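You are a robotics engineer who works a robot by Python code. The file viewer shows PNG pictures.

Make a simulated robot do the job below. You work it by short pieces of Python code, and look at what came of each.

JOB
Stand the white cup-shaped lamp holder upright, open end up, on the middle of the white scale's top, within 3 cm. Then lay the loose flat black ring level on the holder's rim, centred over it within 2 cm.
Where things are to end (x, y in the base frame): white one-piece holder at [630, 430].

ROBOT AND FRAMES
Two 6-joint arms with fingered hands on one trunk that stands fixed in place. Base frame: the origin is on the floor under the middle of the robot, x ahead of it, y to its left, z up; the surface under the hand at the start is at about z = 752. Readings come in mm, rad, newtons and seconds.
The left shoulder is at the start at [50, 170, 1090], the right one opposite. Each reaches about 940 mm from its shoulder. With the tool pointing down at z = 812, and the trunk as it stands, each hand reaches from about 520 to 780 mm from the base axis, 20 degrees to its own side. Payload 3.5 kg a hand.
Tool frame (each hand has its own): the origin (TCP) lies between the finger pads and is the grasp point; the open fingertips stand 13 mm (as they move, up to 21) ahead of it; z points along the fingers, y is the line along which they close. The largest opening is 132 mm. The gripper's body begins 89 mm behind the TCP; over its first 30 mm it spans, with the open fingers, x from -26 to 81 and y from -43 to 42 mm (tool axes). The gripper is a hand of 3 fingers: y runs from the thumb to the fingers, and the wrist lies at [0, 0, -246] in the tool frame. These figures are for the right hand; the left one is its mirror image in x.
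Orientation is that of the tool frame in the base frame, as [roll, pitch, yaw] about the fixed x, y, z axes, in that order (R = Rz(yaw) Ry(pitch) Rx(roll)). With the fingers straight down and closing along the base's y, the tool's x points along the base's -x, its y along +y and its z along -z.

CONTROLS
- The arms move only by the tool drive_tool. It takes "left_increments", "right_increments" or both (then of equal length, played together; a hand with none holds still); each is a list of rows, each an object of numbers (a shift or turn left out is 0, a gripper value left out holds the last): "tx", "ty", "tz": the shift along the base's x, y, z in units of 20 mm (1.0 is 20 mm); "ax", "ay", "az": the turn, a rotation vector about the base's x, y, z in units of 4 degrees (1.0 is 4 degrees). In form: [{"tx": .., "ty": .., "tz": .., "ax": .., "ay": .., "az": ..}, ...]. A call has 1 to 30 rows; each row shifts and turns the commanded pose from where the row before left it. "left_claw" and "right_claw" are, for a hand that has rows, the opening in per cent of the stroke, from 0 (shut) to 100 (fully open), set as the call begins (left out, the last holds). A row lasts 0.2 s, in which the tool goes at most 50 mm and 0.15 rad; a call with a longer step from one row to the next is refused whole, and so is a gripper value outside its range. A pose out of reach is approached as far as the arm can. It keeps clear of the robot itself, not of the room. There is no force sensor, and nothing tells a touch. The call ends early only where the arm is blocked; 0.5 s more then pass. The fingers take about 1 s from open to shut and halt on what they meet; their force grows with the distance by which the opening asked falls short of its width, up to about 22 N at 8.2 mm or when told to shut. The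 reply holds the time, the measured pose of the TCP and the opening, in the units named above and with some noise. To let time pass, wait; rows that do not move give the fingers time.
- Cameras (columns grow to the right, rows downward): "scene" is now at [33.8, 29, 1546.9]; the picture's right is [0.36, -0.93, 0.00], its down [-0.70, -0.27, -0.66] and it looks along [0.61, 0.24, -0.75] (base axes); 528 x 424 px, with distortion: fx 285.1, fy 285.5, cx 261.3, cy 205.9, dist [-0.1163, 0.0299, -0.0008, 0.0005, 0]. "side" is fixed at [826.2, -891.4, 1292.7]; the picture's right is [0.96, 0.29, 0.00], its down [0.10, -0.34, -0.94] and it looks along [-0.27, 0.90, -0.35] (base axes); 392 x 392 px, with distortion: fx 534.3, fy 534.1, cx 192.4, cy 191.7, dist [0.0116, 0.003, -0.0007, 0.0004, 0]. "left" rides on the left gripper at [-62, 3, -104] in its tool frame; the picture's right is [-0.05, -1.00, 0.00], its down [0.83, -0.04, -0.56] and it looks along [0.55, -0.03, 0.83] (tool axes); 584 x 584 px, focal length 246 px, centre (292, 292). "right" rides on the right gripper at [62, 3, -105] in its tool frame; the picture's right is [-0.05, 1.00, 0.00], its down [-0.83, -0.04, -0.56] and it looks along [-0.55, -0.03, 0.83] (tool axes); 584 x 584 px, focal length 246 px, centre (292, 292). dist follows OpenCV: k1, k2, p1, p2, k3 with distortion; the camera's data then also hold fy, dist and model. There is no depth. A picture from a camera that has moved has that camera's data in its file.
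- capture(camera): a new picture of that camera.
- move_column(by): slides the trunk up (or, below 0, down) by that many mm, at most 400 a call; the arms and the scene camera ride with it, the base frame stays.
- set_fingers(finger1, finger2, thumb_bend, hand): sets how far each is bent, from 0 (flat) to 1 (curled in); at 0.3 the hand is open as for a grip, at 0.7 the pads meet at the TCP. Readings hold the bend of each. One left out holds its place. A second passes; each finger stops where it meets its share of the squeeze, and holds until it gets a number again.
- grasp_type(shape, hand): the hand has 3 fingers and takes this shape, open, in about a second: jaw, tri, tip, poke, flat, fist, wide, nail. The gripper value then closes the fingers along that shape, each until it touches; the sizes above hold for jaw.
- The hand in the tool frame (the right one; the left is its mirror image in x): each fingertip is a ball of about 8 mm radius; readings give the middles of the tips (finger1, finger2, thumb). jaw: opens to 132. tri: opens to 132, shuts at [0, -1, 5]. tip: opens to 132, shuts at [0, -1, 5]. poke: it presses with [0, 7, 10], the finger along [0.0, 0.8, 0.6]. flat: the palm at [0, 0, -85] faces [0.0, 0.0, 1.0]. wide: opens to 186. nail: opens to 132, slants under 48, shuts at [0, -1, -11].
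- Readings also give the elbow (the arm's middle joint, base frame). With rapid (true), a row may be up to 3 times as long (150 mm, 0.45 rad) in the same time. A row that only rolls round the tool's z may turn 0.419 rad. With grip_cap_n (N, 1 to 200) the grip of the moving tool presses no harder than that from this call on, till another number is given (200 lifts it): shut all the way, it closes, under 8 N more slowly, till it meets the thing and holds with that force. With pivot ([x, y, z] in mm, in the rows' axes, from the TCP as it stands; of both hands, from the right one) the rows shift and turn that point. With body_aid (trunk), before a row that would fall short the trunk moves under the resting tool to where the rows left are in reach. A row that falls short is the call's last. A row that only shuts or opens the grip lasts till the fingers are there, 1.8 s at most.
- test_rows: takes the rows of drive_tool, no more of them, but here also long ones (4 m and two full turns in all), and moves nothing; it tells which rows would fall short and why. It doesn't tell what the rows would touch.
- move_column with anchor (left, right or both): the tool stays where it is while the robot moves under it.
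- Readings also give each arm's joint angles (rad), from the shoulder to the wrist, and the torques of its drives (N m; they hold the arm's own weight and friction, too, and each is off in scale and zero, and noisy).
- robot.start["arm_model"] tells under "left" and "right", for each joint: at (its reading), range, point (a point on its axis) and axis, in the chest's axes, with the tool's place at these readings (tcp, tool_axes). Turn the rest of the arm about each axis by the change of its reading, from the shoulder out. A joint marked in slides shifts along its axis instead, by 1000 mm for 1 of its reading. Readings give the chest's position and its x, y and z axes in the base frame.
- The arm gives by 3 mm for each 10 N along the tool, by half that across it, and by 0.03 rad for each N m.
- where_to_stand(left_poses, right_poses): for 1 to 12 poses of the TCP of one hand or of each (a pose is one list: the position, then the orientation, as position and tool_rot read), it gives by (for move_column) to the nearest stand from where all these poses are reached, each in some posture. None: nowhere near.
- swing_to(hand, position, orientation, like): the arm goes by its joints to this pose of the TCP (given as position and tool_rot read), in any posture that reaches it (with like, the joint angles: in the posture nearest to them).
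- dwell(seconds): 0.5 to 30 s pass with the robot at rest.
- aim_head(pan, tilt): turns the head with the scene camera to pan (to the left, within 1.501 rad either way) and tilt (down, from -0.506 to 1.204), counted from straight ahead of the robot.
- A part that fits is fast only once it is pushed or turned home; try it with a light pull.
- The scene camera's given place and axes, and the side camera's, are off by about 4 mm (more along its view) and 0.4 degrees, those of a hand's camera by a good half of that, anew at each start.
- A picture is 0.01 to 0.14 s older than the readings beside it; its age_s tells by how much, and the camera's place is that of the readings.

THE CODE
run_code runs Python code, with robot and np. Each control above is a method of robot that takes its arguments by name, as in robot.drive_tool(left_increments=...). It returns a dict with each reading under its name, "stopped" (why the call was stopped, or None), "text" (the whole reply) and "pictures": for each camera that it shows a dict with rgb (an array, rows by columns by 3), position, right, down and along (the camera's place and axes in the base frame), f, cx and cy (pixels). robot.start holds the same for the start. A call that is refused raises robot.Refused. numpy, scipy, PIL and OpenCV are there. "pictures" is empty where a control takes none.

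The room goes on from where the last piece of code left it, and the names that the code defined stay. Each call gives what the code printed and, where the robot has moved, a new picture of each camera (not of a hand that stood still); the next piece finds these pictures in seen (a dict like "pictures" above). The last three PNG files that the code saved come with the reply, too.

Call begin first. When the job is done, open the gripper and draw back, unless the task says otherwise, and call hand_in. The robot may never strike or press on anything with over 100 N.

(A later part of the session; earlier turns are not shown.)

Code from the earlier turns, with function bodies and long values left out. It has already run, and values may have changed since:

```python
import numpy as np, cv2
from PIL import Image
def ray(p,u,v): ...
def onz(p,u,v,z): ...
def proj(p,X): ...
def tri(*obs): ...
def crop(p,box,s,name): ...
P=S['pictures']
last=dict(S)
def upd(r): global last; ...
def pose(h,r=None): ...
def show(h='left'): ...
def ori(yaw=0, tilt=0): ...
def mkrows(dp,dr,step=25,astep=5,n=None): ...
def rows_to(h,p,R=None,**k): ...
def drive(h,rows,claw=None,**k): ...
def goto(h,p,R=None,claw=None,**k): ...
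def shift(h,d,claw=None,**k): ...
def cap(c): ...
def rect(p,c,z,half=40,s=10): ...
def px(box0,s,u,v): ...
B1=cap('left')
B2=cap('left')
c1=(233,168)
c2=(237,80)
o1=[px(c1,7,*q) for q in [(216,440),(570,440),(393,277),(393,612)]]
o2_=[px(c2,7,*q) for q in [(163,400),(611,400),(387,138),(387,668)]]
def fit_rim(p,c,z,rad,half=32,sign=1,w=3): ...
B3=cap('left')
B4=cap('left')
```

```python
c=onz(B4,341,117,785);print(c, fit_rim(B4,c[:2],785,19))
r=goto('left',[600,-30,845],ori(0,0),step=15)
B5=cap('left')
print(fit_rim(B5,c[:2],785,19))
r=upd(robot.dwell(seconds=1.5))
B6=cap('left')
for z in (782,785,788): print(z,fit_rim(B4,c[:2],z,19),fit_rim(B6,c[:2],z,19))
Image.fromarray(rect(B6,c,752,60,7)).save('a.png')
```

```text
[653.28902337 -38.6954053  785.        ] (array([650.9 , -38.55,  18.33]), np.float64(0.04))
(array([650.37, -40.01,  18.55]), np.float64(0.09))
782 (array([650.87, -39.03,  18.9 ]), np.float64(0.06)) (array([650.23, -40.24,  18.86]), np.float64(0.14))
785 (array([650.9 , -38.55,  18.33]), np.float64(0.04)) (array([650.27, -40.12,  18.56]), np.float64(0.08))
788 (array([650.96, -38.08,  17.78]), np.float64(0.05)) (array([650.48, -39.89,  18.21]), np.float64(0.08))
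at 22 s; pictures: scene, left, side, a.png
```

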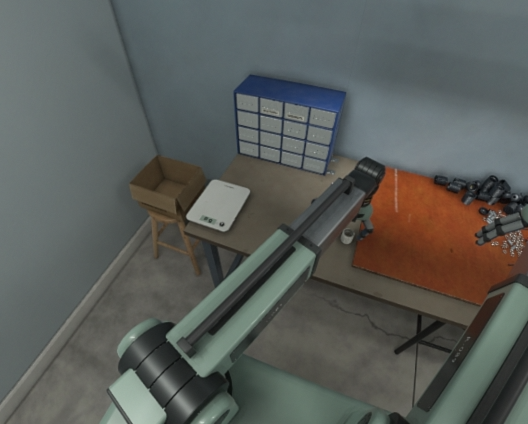

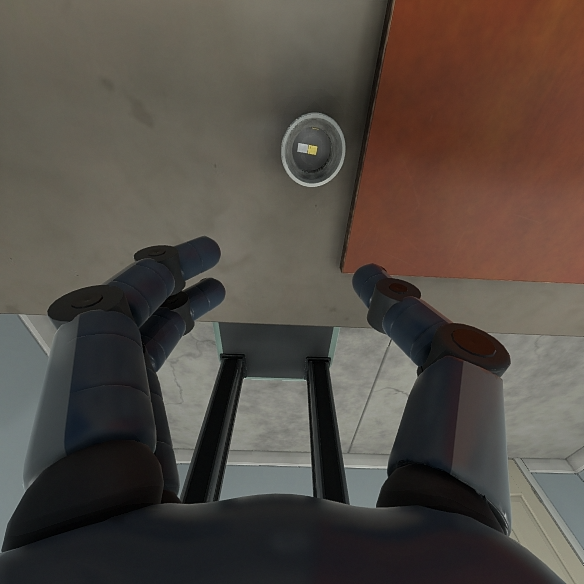

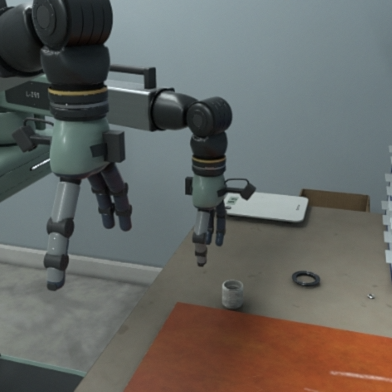

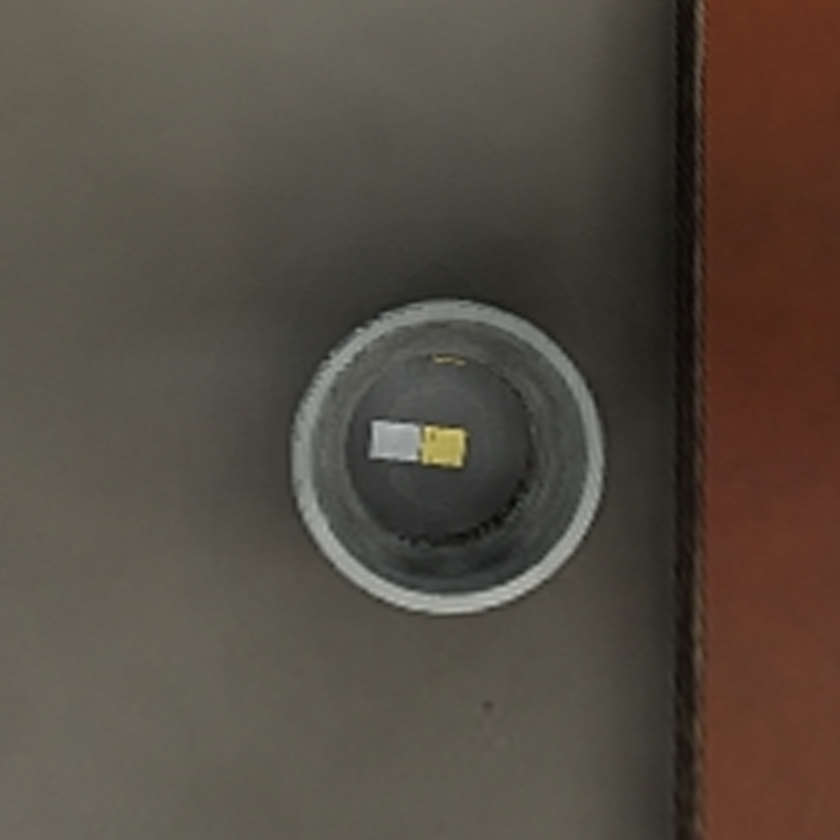

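```python
show()
r=goto('left',[650.5,-39.5,815],ori(0,0),step=15)
show()
B7=cap('left')
print(fit_rim(B7,[650.5,-39.5],785,19))
r=shift('left',[0,0,-40],step=10)
show()
B8=cap('left')
print(fit_rim(B8,[650.5,-39.5],785,19))
crop(B8,(180,200,420,400),4,'a.png')
```

```text
{'left_position': [599.9, -30.4, 844.6], 'left_tool_rot': [3.14, -0.002, -3.139], 'left_gripper_width': 65.8, 'left_shape': 'jaw', 'left_bend': [0.5, 0.5, 0.5], 'left_fingertips': [[-12.7, 41.2, 4.7], [11.9, 41.5, 4.9], [-0.8, -41.9, 4.9]], 'left_joint angles': [-0.349, 1.573, 0.0, 0.164, 0.0, -1.574, 1.923], 'left_elbow': [502.4, 2.5, 1090.2]} 21.9
{'left_position': [651.4, -40.1, 815.5], 'left_tool_rot': [3.14, -0.002, -3.139], 'left_gripper_width': 65.8, 'left_shape': 'jaw', 'left_bend': [0.5, 0.5, 0.5], 'left_fingertips': [[-12.7, 41.2, 4.7], [11.9, 41.5, 4.9], [-0.8, -41.9, 4.9]], 'left_joint angles': [-0.335, 1.527, 0.0, 0.216, 0.0, -1.529, 1.909], 'left_elbow': [554.6, -6.0, 1064.8], "left joints allow a turn about the tool's z of": [4.887, -1.047]} 23.2
(array([651.72, -40.02,  18.42]), np.float64(0.08))
{'left_position': [651.1, -40.0, 774.4], 'left_tool_rot': [3.14, -0.002, -3.139], 'left_gripper_width': 65.8, 'left_shape': 'jaw', 'left_bend': [0.5, 0.5, 0.5], 'left_fingertips': [[-12.7, 41.2, 4.7], [11.9, 41.5, 4.9], [-0.8, -41.9, 4.9]], 'left_joint angles': [-0.335, 1.464, 0.0, 0.22, 0.0, -1.464, 1.909], 'left_elbow': [557.0, -8.2, 1031.2], "left joints allow a turn about the tool's z of": [4.887, -1.047]} 24.5
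(array([652.  , -39.66,  18.21]), np.float64(0.07))
at 24 s; pictures: scene, left, side, a.png
```

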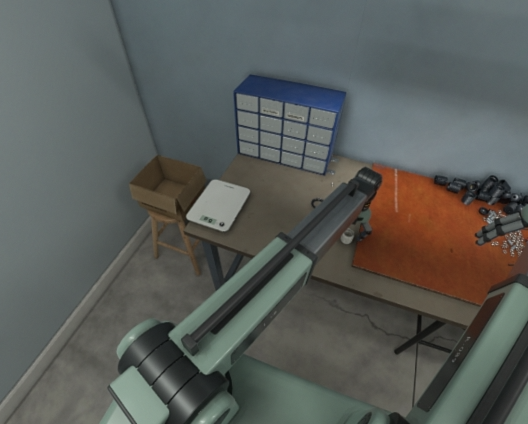

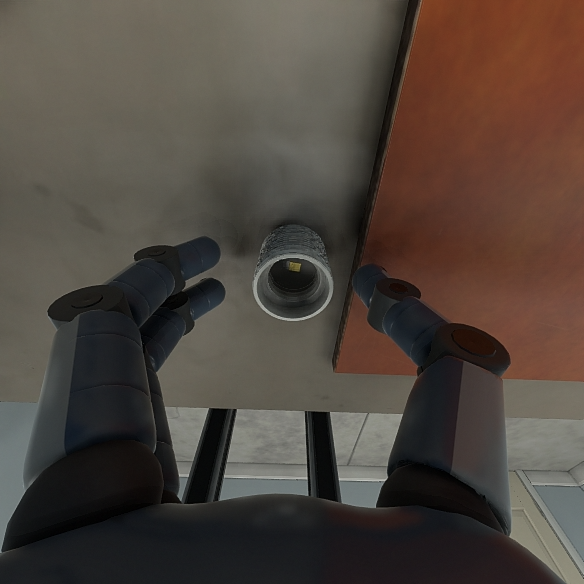

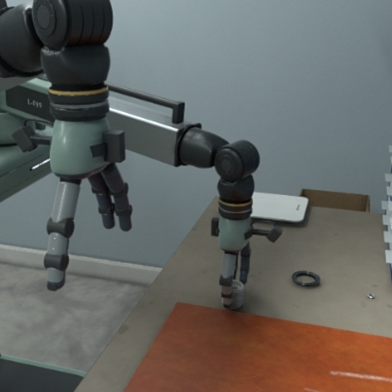

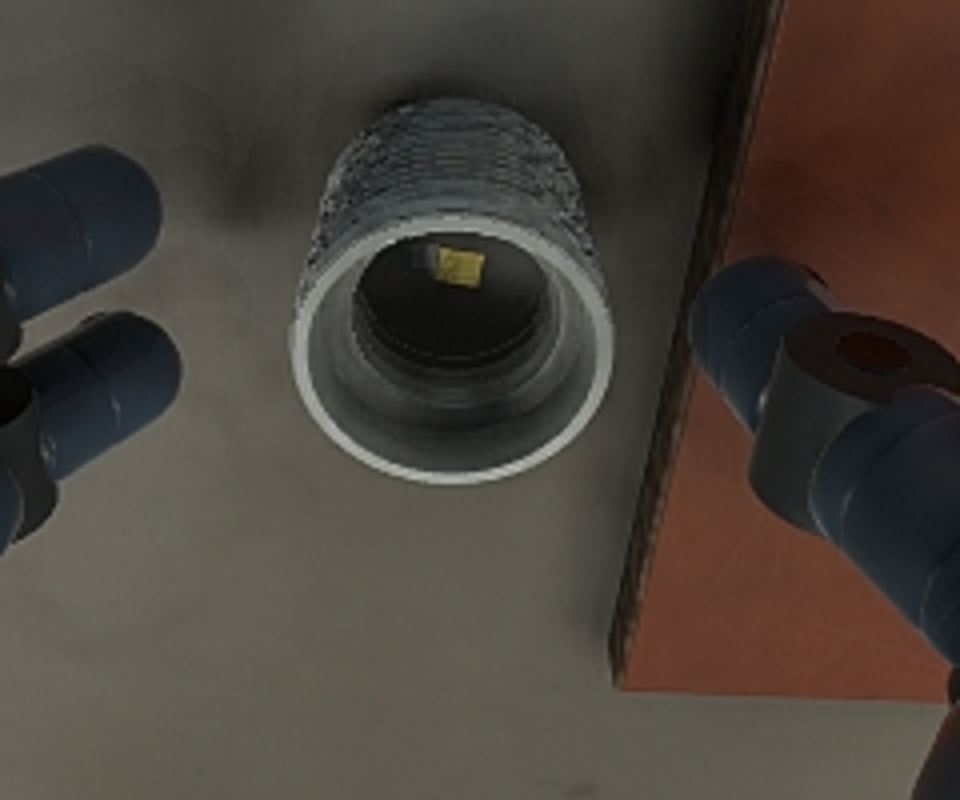

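```python
r=drive('left',[{}],claw=0,grip_cap_n=7)
r=drive('left',[{}]*4)
show()
B9=cap('left')
print(fit_rim(B9,[651.5,-39.5],785,19))
crop(B9,(180,200,420,400),4,'a.png')
zgrip=last['left_position'][2]
r=shift('left',[0,0,40],step=8)
show()
B10=cap('left')
crop(B10,(180,200,420,400),4,'b.png')
crop(cap('side'),(190,220,280,320),8,'c.png')
```

```text
{'left_position': [651.1, -40.0, 774.6], 'left_tool_rot': [3.14, -0.002, -3.139], 'left_gripper_width': 30.4, 'left_shape': 'jaw', 'left_bend': [0.6, 0.6, 0.61], 'left_fingertips': [[-12.0, 25.0, 5.1], [12.4, 24.1, 4.7], [-0.3, -23.3, 4.1]], 'left_joint angles': [-0.335, 1.464, 0.0, 0.22, 0.0, -1.464, 1.909], 'left_elbow': [557.0, -8.2, 1031.2], "left joints allow a turn about the tool's z of": [4.887, -1.047]} 27.2
(array([651.67, -35.92,  18.74]), np.float64(0.94))
{'left_position': [651.3, -40.2, 814.2], 'left_tool_rot': [3.14, 0.0, -3.139], 'left_gripper_width': 30.4, 'left_shape': 'jaw', 'left_bend': [0.6, 0.6, 0.61], 'left_fingertips': [[-12.0, 25.0, 5.1], [12.4, 24.1, 4.7], [-0.3, -23.3, 4.1]], 'left_joint angles': [-0.335, 1.525, 0.0, 0.216, -0.002, -1.525, 1.909], 'left_elbow': [557.5, -9.0, 1064.0], "left joints allow a turn about the tool's z of": [4.887, -1.047]} 28.7
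at 29 s; pictures: scene, left, side, a.png, b.png, c.png
```

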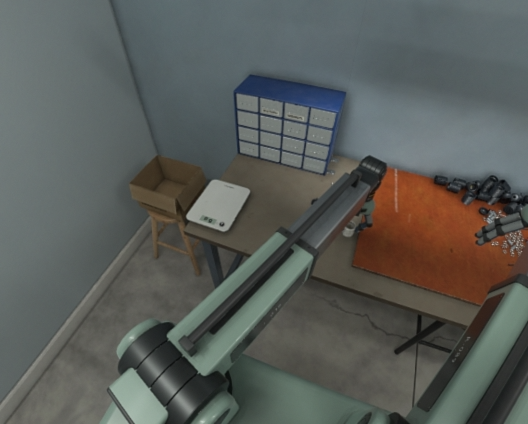

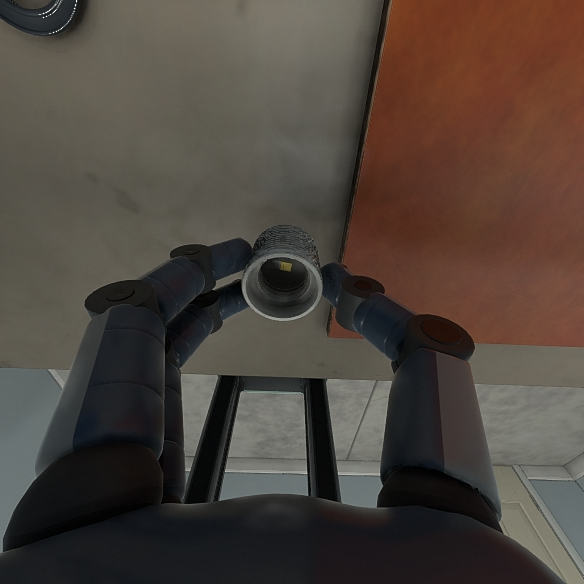

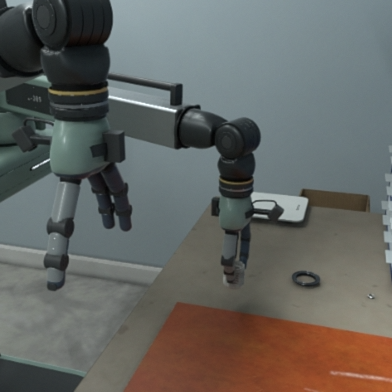

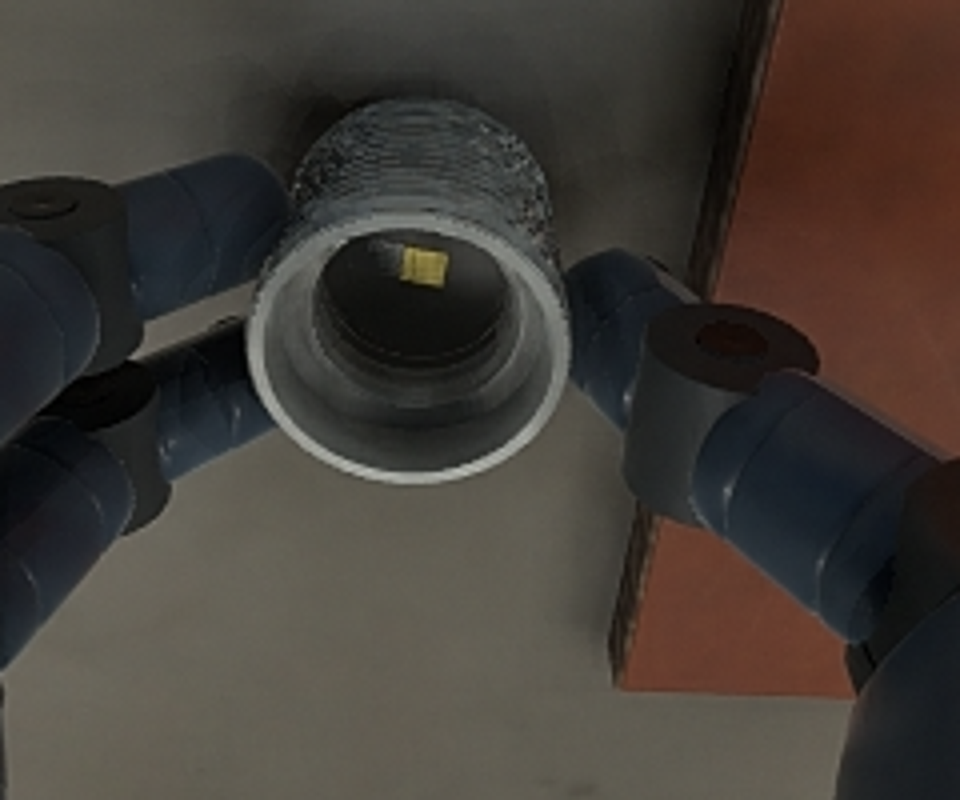

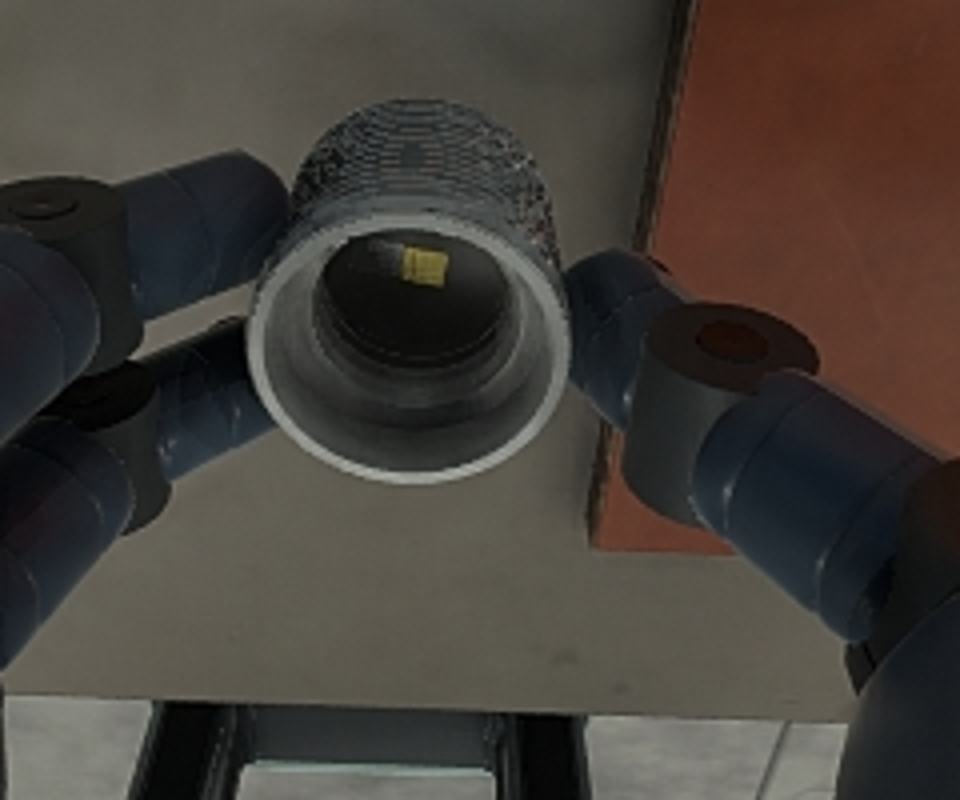

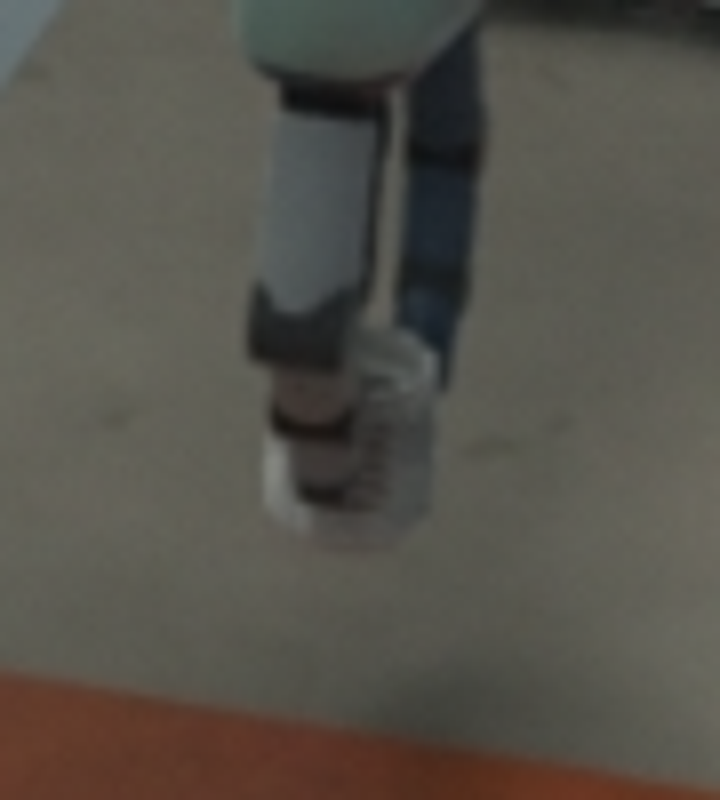

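```python
r=shift('left',[0,0,70],step=18)
r=goto('left',[630,360,885],step=25)
C1=cap('left')
r=goto('left',[630,470,885],step=25)
C2=cap('left')
r=goto('left',[630,426,840],step=20)
C3=cap('left')
show()
Image.fromarray(C1['rgb']).save('a.png');Image.fromarray(C2['rgb']).save('b.png')
```

```text
{'left_position': [630.6, 427.0, 840.6], 'left_tool_rot': [3.139, 0.006, 3.137], 'left_gripper_width': 30.5, 'left_shape': 'jaw', 'left_bend': [0.6, 0.6, 0.61], 'left_fingertips': [[-12.0, 25.0, 5.1], [12.4, 24.1, 4.7], [-0.3, -23.3, 4.1]], 'left_joint angles': [0.415, 1.567, 0.0, 0.213, 0.0, -1.559, 1.148], 'left_elbow': [536.4, 383.6, 1088.9], "left joints allow a turn about the tool's z of": [4.014, -1.745]} 37.3
at 37 s; pictures: scene, left, side, a.png, b.png
```

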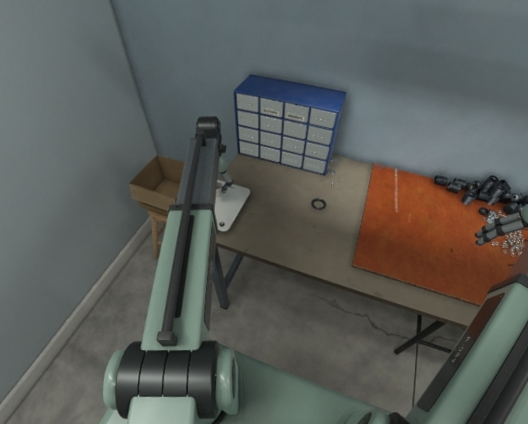

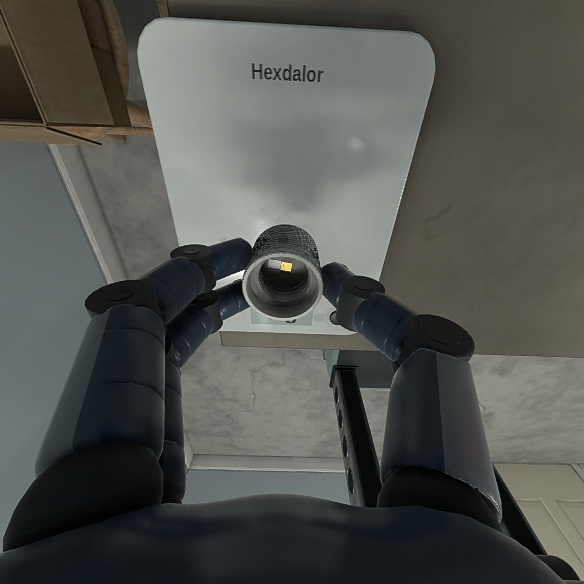

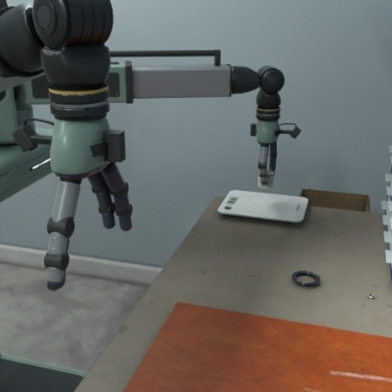

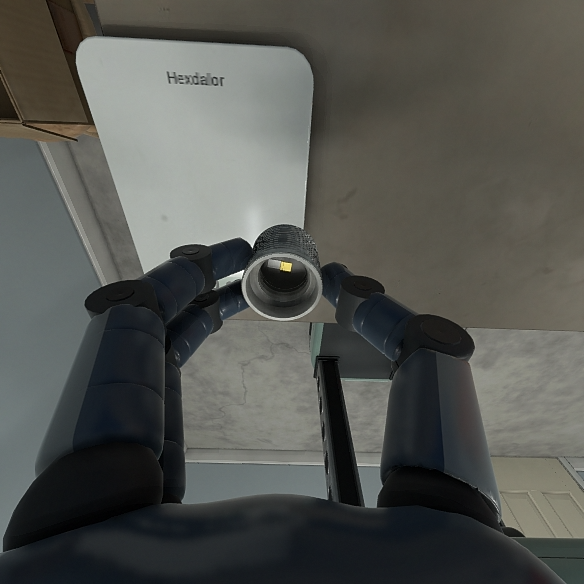

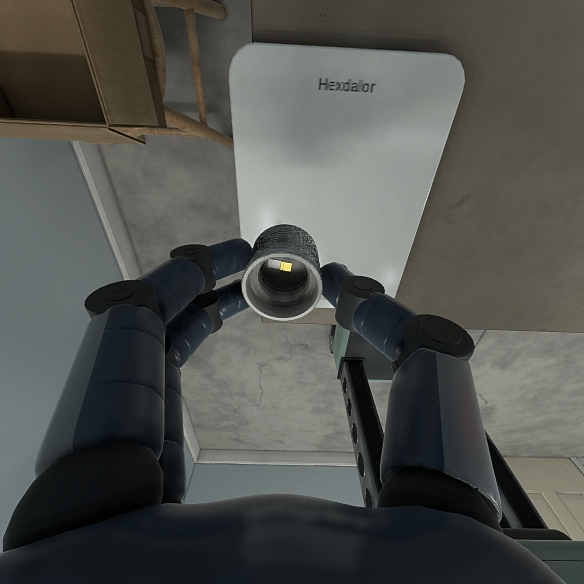

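```python
from scipy.optimize import minimize
def ncc(a,b):
    a=a-cv2.GaussianBlur(a,(0,0),12);b=b-cv2.GaussianBlur(b,(0,0),12)
    return (a*b).sum()/np.sqrt((a*a).sum()*(b*b).sum())
for pa,pb in ((C1,C2),(C1,C3),(C2,C3)):
    res=[]
    for z in np.arange(754,772,.5):
        a=rect(pa,[719,432],z,32,4).astype(np.float32).mean(2)[80:176];b=rect(pb,[719,432],z,32,4).astype(np.float32).mean(2)[80:176]
        best=max((ncc(a,np.roll(b,k,0)),k) for k in range(-10,11))
        res.append((round(best[0],3),z,best[1]))
    print(max(res))
print(tri((C1,195.5,79),(C2,347,85.5),(C3,287.5,73),(P['left'],209,44)))
for uv in [(137,15),(282,24),(279,217),(173,212)]: print(onz(P['left'],*uv,762))
print('base', [onz(B8,*px((180,200),4,455,97),z) for z in (740,743,746)])
print(tri((B1,*px(c1,7,585,150)),(B2,*px(c2,7,623,130)),(B4,*px((180,200),4,612,59))))
Image.fromarray(rect(P['left'],[630,430],762,140,3)).save('a.png')
```

```text
(np.float32(0.95), np.float64(762.5), 2)
(np.float32(0.821), np.float64(760.5), 1)
(np.float32(0.805), np.float64(765.0), -1)
(array([718.63447501, 432.74504475, 761.00349535]), [np.float64(0.6749968494280395), np.float64(0.41473164438558335), np.float64(0.5638893162227359), np.float64(0.9828604849302074)])
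[737.27724506 507.85495205 762.        ]
[738.68288421 347.60381685 762.        ]
[522.32334933 346.08632941 762.        ]
[521.61144557 514.48628801 762.        ]
base [array([667.69613668, -39.08851455, 740.        ]), array([668.69117338, -39.02603766, 743.        ]), array([669.68621007, -38.96356078, 746.        ])]
(array([611.42248413, -47.65746911, 745.269069  ]), [np.float64(0.1939480055224977), np.float64(0.3864166212678705), np.float64(0.33104625025230766)])
at 37 s; pictures: a.png
```

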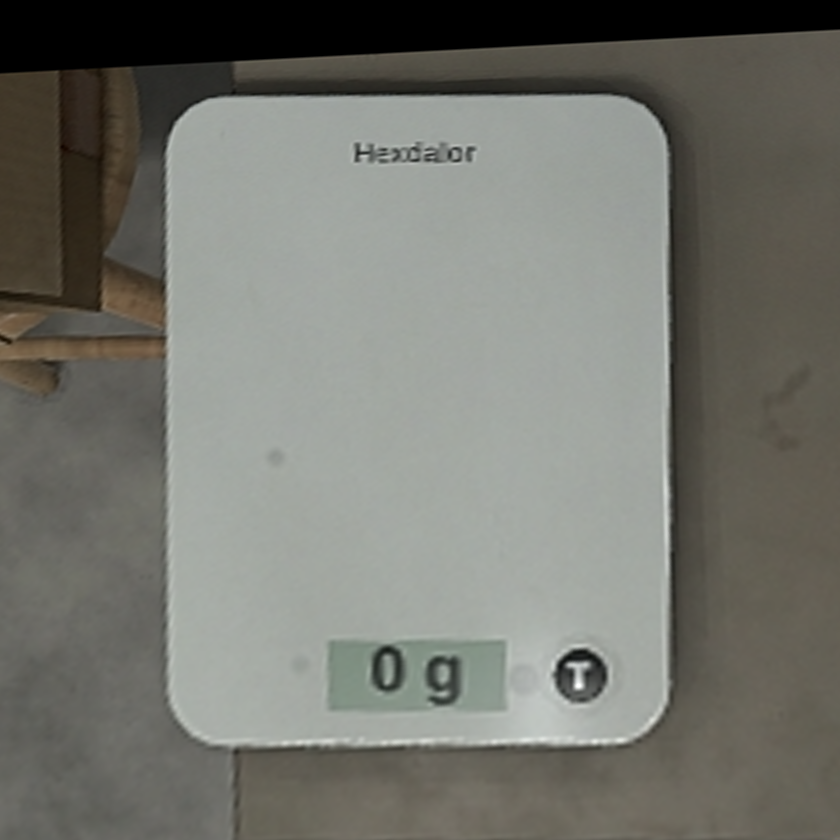

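```python
r=goto('left',[629.5,426.8,797],ori(0,0),step=9)
show()
D1=cap('left')
crop(D1,(180,200,420,400),4,'a.png')
crop(cap('side'),(215,150,315,230),8,'b.png')
```

```text
{'left_position': [628.2, 426.2, 795.1], 'left_tool_rot': [-3.138, -0.003, -3.139], 'left_gripper_width': 30.5, 'left_shape': 'jaw', 'left_bend': [0.6, 0.6, 0.61], 'left_fingertips': [[-12.0, 25.0, 5.1], [12.4, 24.1, 4.7], [-0.3, -23.3, 4.1]], 'left_joint angles': [0.417, 1.497, 0.0, 0.216, 0.0, -1.501, 1.157], 'left_elbow': [539.5, 386.7, 1052.1], "left joints allow a turn about the tool's z of": [4.014, -1.745]} 38.7
at 39 s; pictures: scene, left, side, a.png, b.png
```

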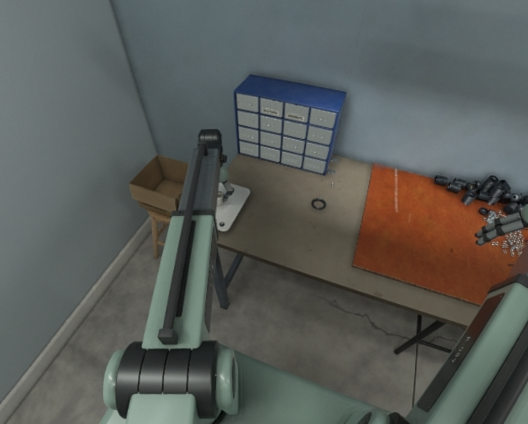

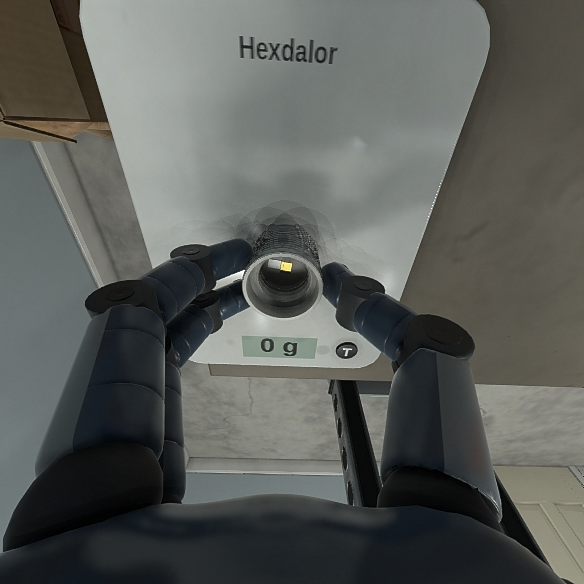

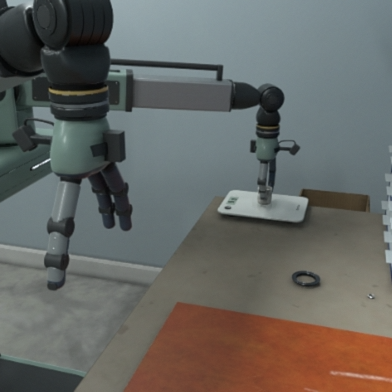

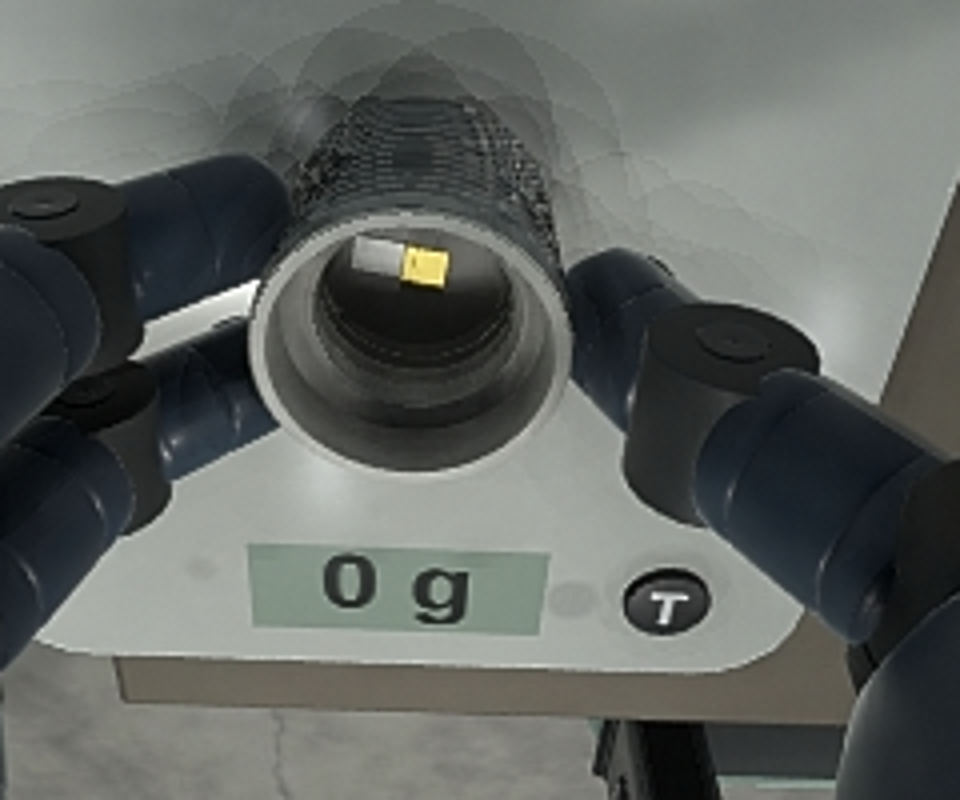

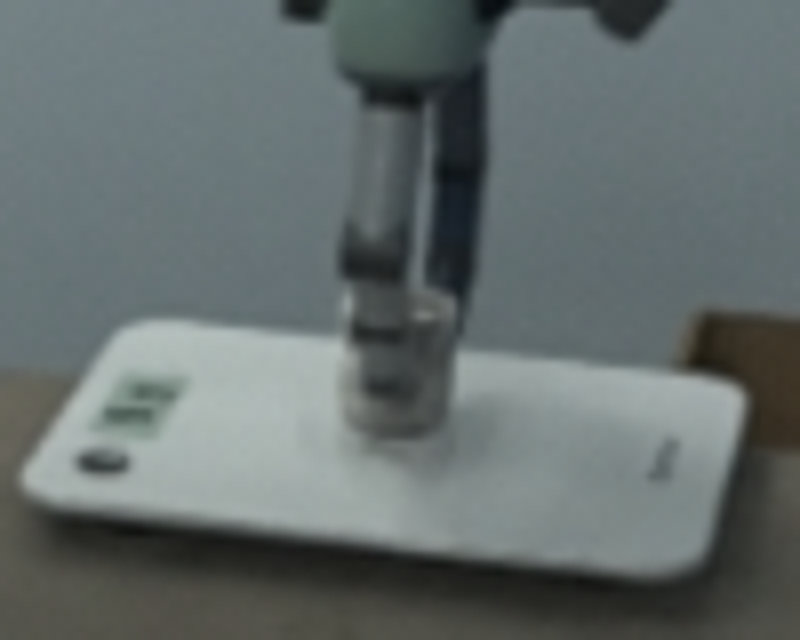

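```python
def disp(p,s=4):
    return rect(p,[545,431],762,36,s)[int(20*s):int(52*s)]
ims=[]
ref=disp(D1).astype(float)
for i in range(4):
    r=drive('left',mkrows([0.4 if i<3 else 0,0.2,-1],[0,0,0])+[{}]*2)
    p=cap('left');ims.append(disp(p))
    d=ims[-1].astype(float)
    dark=(d[20:110,40:250].mean(2)<75).sum();dark0=(ref[20:110,40:250].mean(2)<75).sum()
    print(last['left_position'],dark,dark0)
    if dark>dark0*1.25:break
Image.fromarray(np.vstack(ims)).save('a.png')
```

```text
[630.0, 427.5, 795.8] 2675 2721
[630.4, 427.1, 794.8] 2680 2721
[631.1, 427.0, 793.3] 2702 2721
[631.0, 427.8, 792.3] 2874 2721
at 41 s; pictures: scene, left, side, a.png
```

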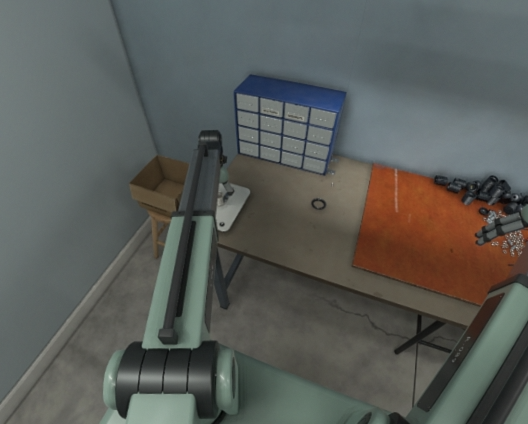

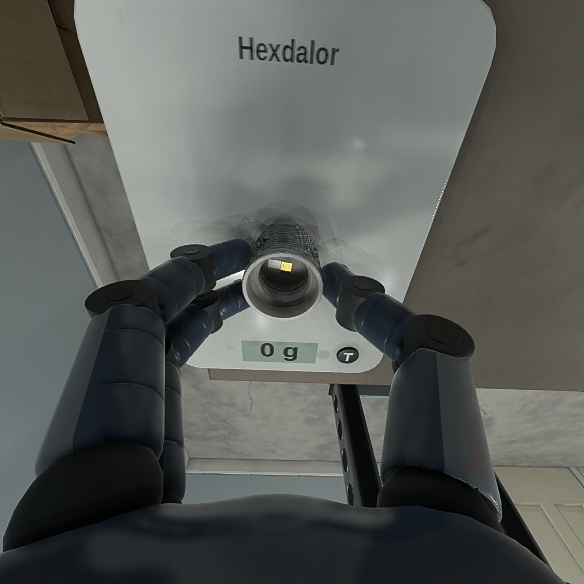

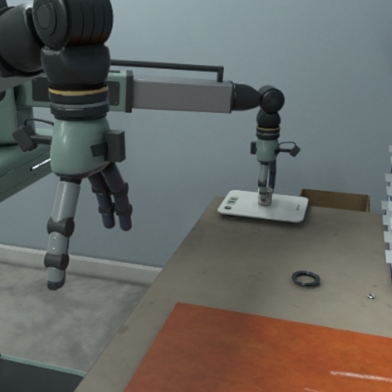

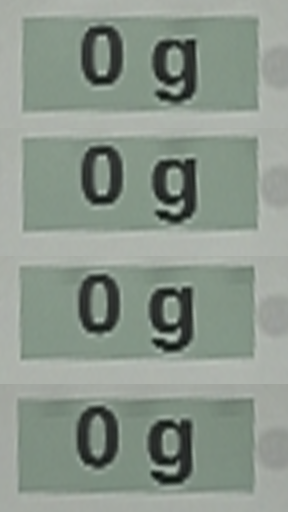

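```python
ims=[]
for i in range(3):
    r=drive('left',mkrows([0,0,-1],[0,0,0])+[{}]*3)
    p=cap('left');ims.append(disp(p))
    d=ims[-1].astype(float)
    dark=(d[20:110,40:250].mean(2)<75).sum()
    print(last['left_position'],dark,dark0,last['left_joint torques'])
    if dark>dark0*1.25:break
Image.fromarray(np.vstack(ims)).save('a.png')
crop(p,(180,200,420,400),4,'b.png')
```

```text
[630.3, 427.4, 792.9] 3802 2721 [-0.6, 15.49, 0.03, -1.88, -0.12, -0.11, -0.02]
at 42 s; pictures: scene, side, a.png, b.png
```

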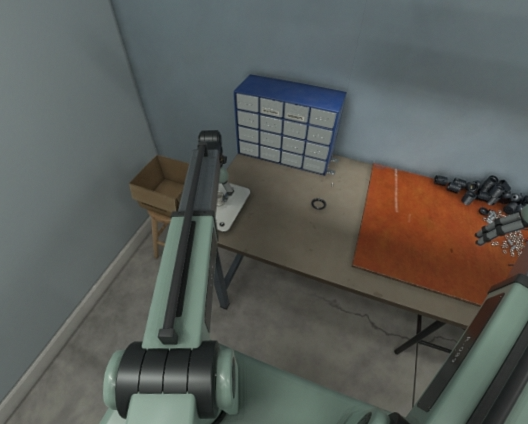

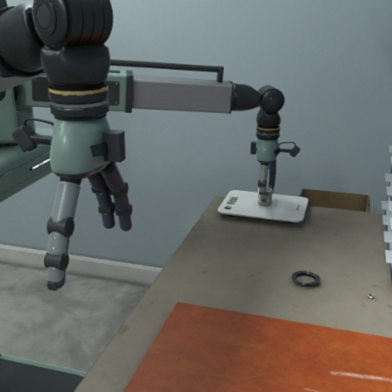

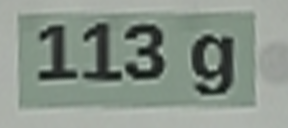

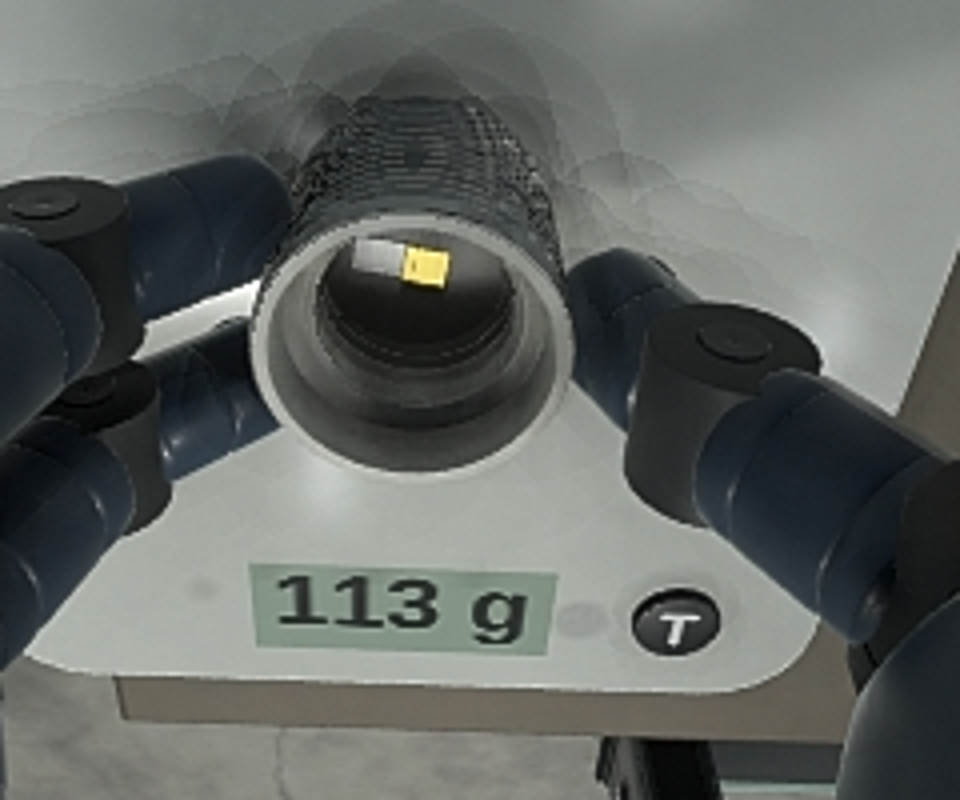

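```python
r=drive('left',[{}]*5,claw=32)
r=drive('left',[{}]*4,claw=55)
E0=cap('left');show()
crop(E0,(180,200,420,400),4,'a.png')
r=shift('left',[0,0,45],step=10)
E1=cap('left');show()
r=shift('left',[-55,0,0],step=15)
E2=cap('left')
crop(E1,(180,160,420,360),4,'b.png')
Image.fromarray(rect(E2,[630,430],803,32,10)).save('c.png')
```

```text
{'left_position': [630.3, 427.5, 792.6], 'left_tool_rot': [-3.138, -0.003, -3.139], 'left_gripper_width': 73.1, 'left_shape': 'jaw', 'left_bend': [0.48, 0.48, 0.48], 'left_fingertips': [[-12.8, 44.0, 5.1], [11.9, 43.7, 5.7], [0.3, -45.3, 5.0]], 'left_joint angles': [0.419, 1.491, 0.0, 0.218, 0.0, -1.492, 1.155], 'left_elbow': [538.2, 389.0, 1042.2], "left joints allow a turn about the tool's z of": [4.014, -1.745]} 45.5
{'left_position': [630.3, 426.7, 836.2], 'left_tool_rot': [-3.138, -0.003, -3.139], 'left_gripper_width': 73.1, 'left_shape': 'jaw', 'left_bend': [0.48, 0.48, 0.48], 'left_fingertips': [[-12.8, 44.0, 5.1], [11.9, 43.7, 5.7], [0.3, -45.3, 5.0]], 'left_joint angles': [0.417, 1.562, 0.0, 0.215, 0.0, -1.564, 1.155], 'left_elbow': [537.5, 385.6, 1081.5], "left joints allow a turn about the tool's z of": [4.014, -1.745]} 47.0
at 48 s; pictures: scene, left, side, a.png, b.png, c.png
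```

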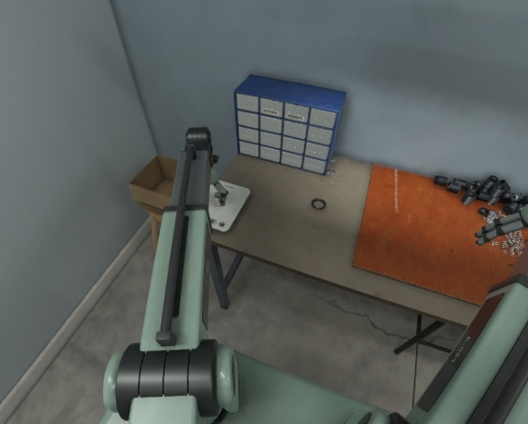

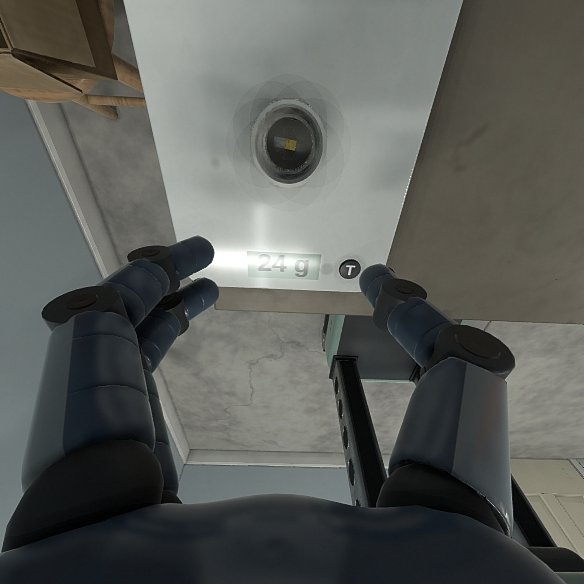

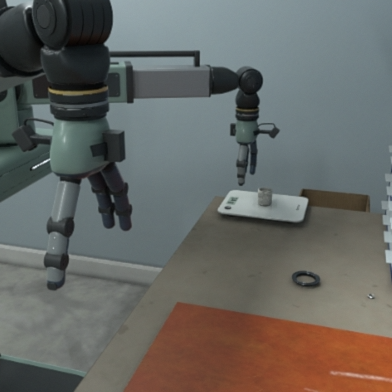

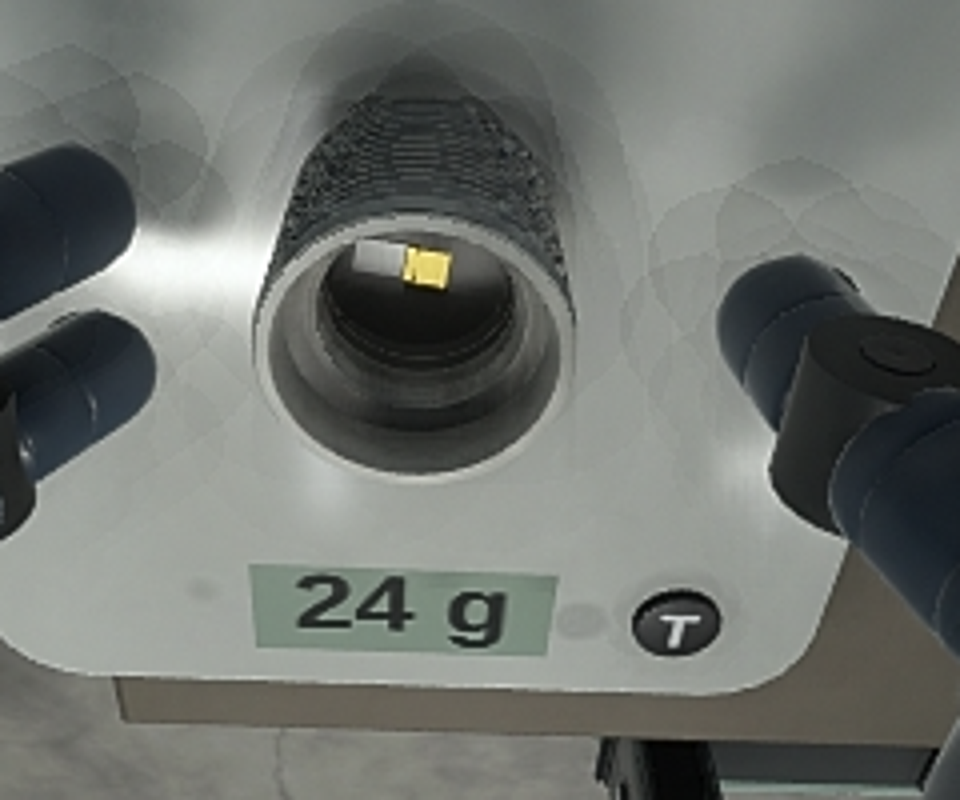

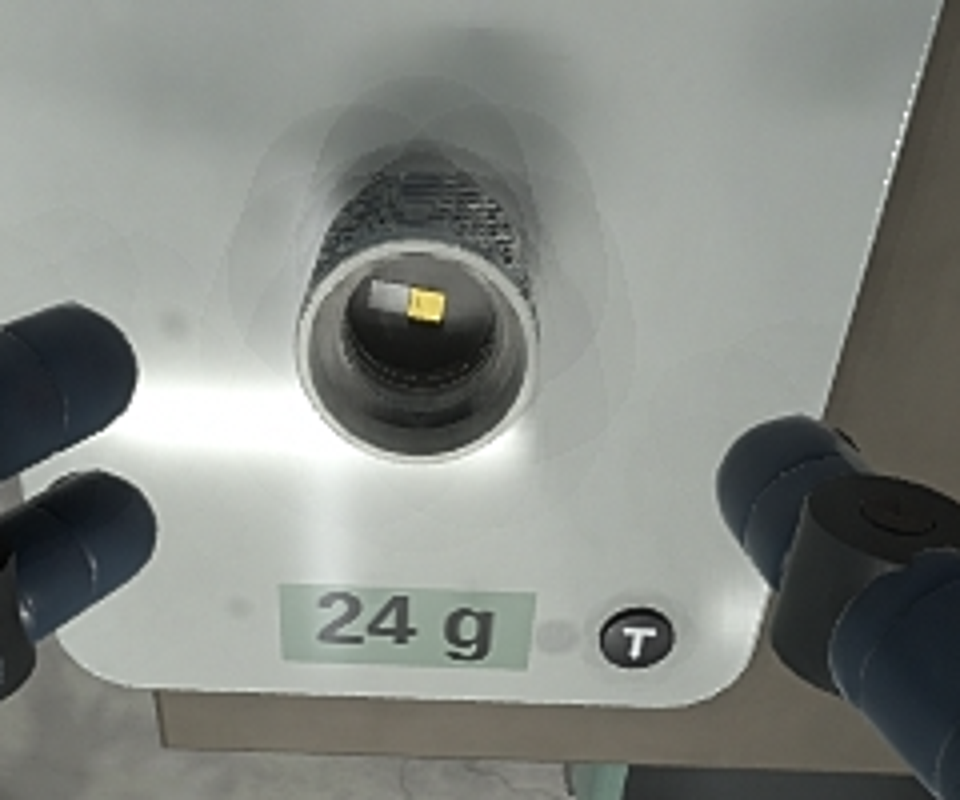

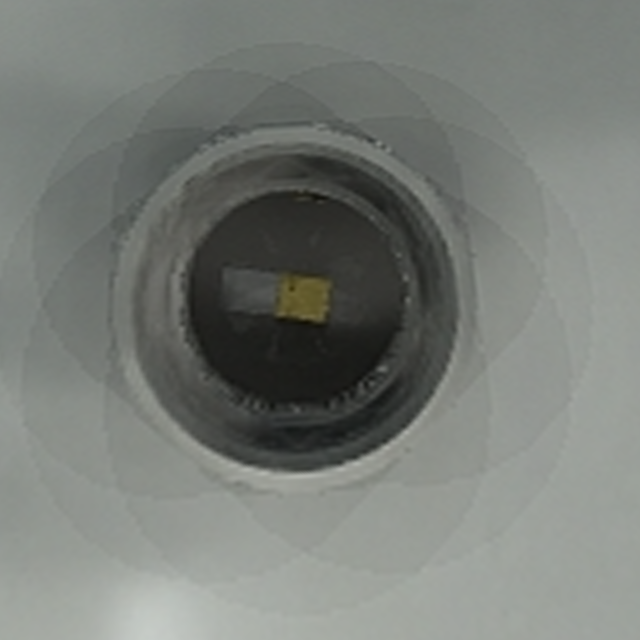

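```python
for z in (801,803,805):
    print(z,[fit_rim(p,[631.5,432],z,16.3,sign=-1,w=1.5) for p in (E0,E1,E2)])
for z in (783,785,787):
    print(z,fit_rim(B8,[652,-39.6],z,16.3,sign=-1,w=1.5),fit_rim(B6,[650.3,-40],z,16.3,sign=-1,w=1.5))
r=shift('left',[0,0,50],step=20)
r=goto('left',[620,150,890],ori(0,10),step=25)
rows=rows_to('left',[660,88,800],ori(0,45),step=15)
print(robot.test_rows(left_increments=rows)['text'])
r=drive('left',rows)
F1=cap('left');show()
uv=proj(F1,[773,88,750])[0].astype(int)
crop(F1,(uv[0]-60,uv[1]-50,uv[0]+60,uv[1]+50),8,'a.png');print(uv)
```

```text
801 [(array([630.91, 432.43,  16.95]), np.float64(0.03)), (array([631.72, 432.46,  16.72]), np.float64(0.06)), (array([631.13, 432.6 ,  16.69]), np.float64(0.06))]
803 [(array([632.23, 432.42,  16.61]), np.float64(0.04)), (array([632.61, 432.44,  16.48]), np.float64(0.04)), (array([631.25, 432.57,  16.45]), np.float64(0.07))]
805 [(array([633.25, 432.36,  16.28]), np.float64(0.17)), (array([633.26, 432.37,  16.23]), np.float64(0.16)), (array([631.36, 432.55,  16.2 ]), np.float64(0.07))]
783 (array([650.7 , -39.67,  16.75]), np.float64(0.13)) (array([650.09, -40.48,  16.7 ]), np.float64(0.05))
785 (array([651.89, -39.61,  16.46]), np.float64(0.05)) (array([650.22, -40.32,  16.49]), np.float64(0.05))
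787 (array([653.21, -39.54,  16.11]), np.float64(0.05)) (array([650.36, -40.16,  16.28]), np.float64(0.06))
every row is in reach
left fingertips at the last pose, as now bent (base frame): [[671.0, 131.0, 805.0], [654.0, 131.0, 788.0], [662.0, 41.0, 796.0]]
{'left_position': [658.8, 88.6, 799.9], 'left_tool_rot': [3.141, 0.791, 3.141], 'left_gripper_width': 73.1, 'left_shape': 'jaw', 'left_bend': [0.48, 0.48, 0.48], 'left_fingertips': [[-12.8, 44.0, 5.1], [11.9, 43.7, 5.7], [0.3, -45.3, 5.0]], 'left_joint angles': [-0.185, 1.312, 0.0, 0.037, -0.253, -0.545, 1.92], 'left_elbow': [387.8, 104.4, 997.6], "left joints allow a turn about the tool's z of": [4.887, -1.047]} 54.7
[294 154]
at 55 s; pictures: scene, left, side, a.png
```

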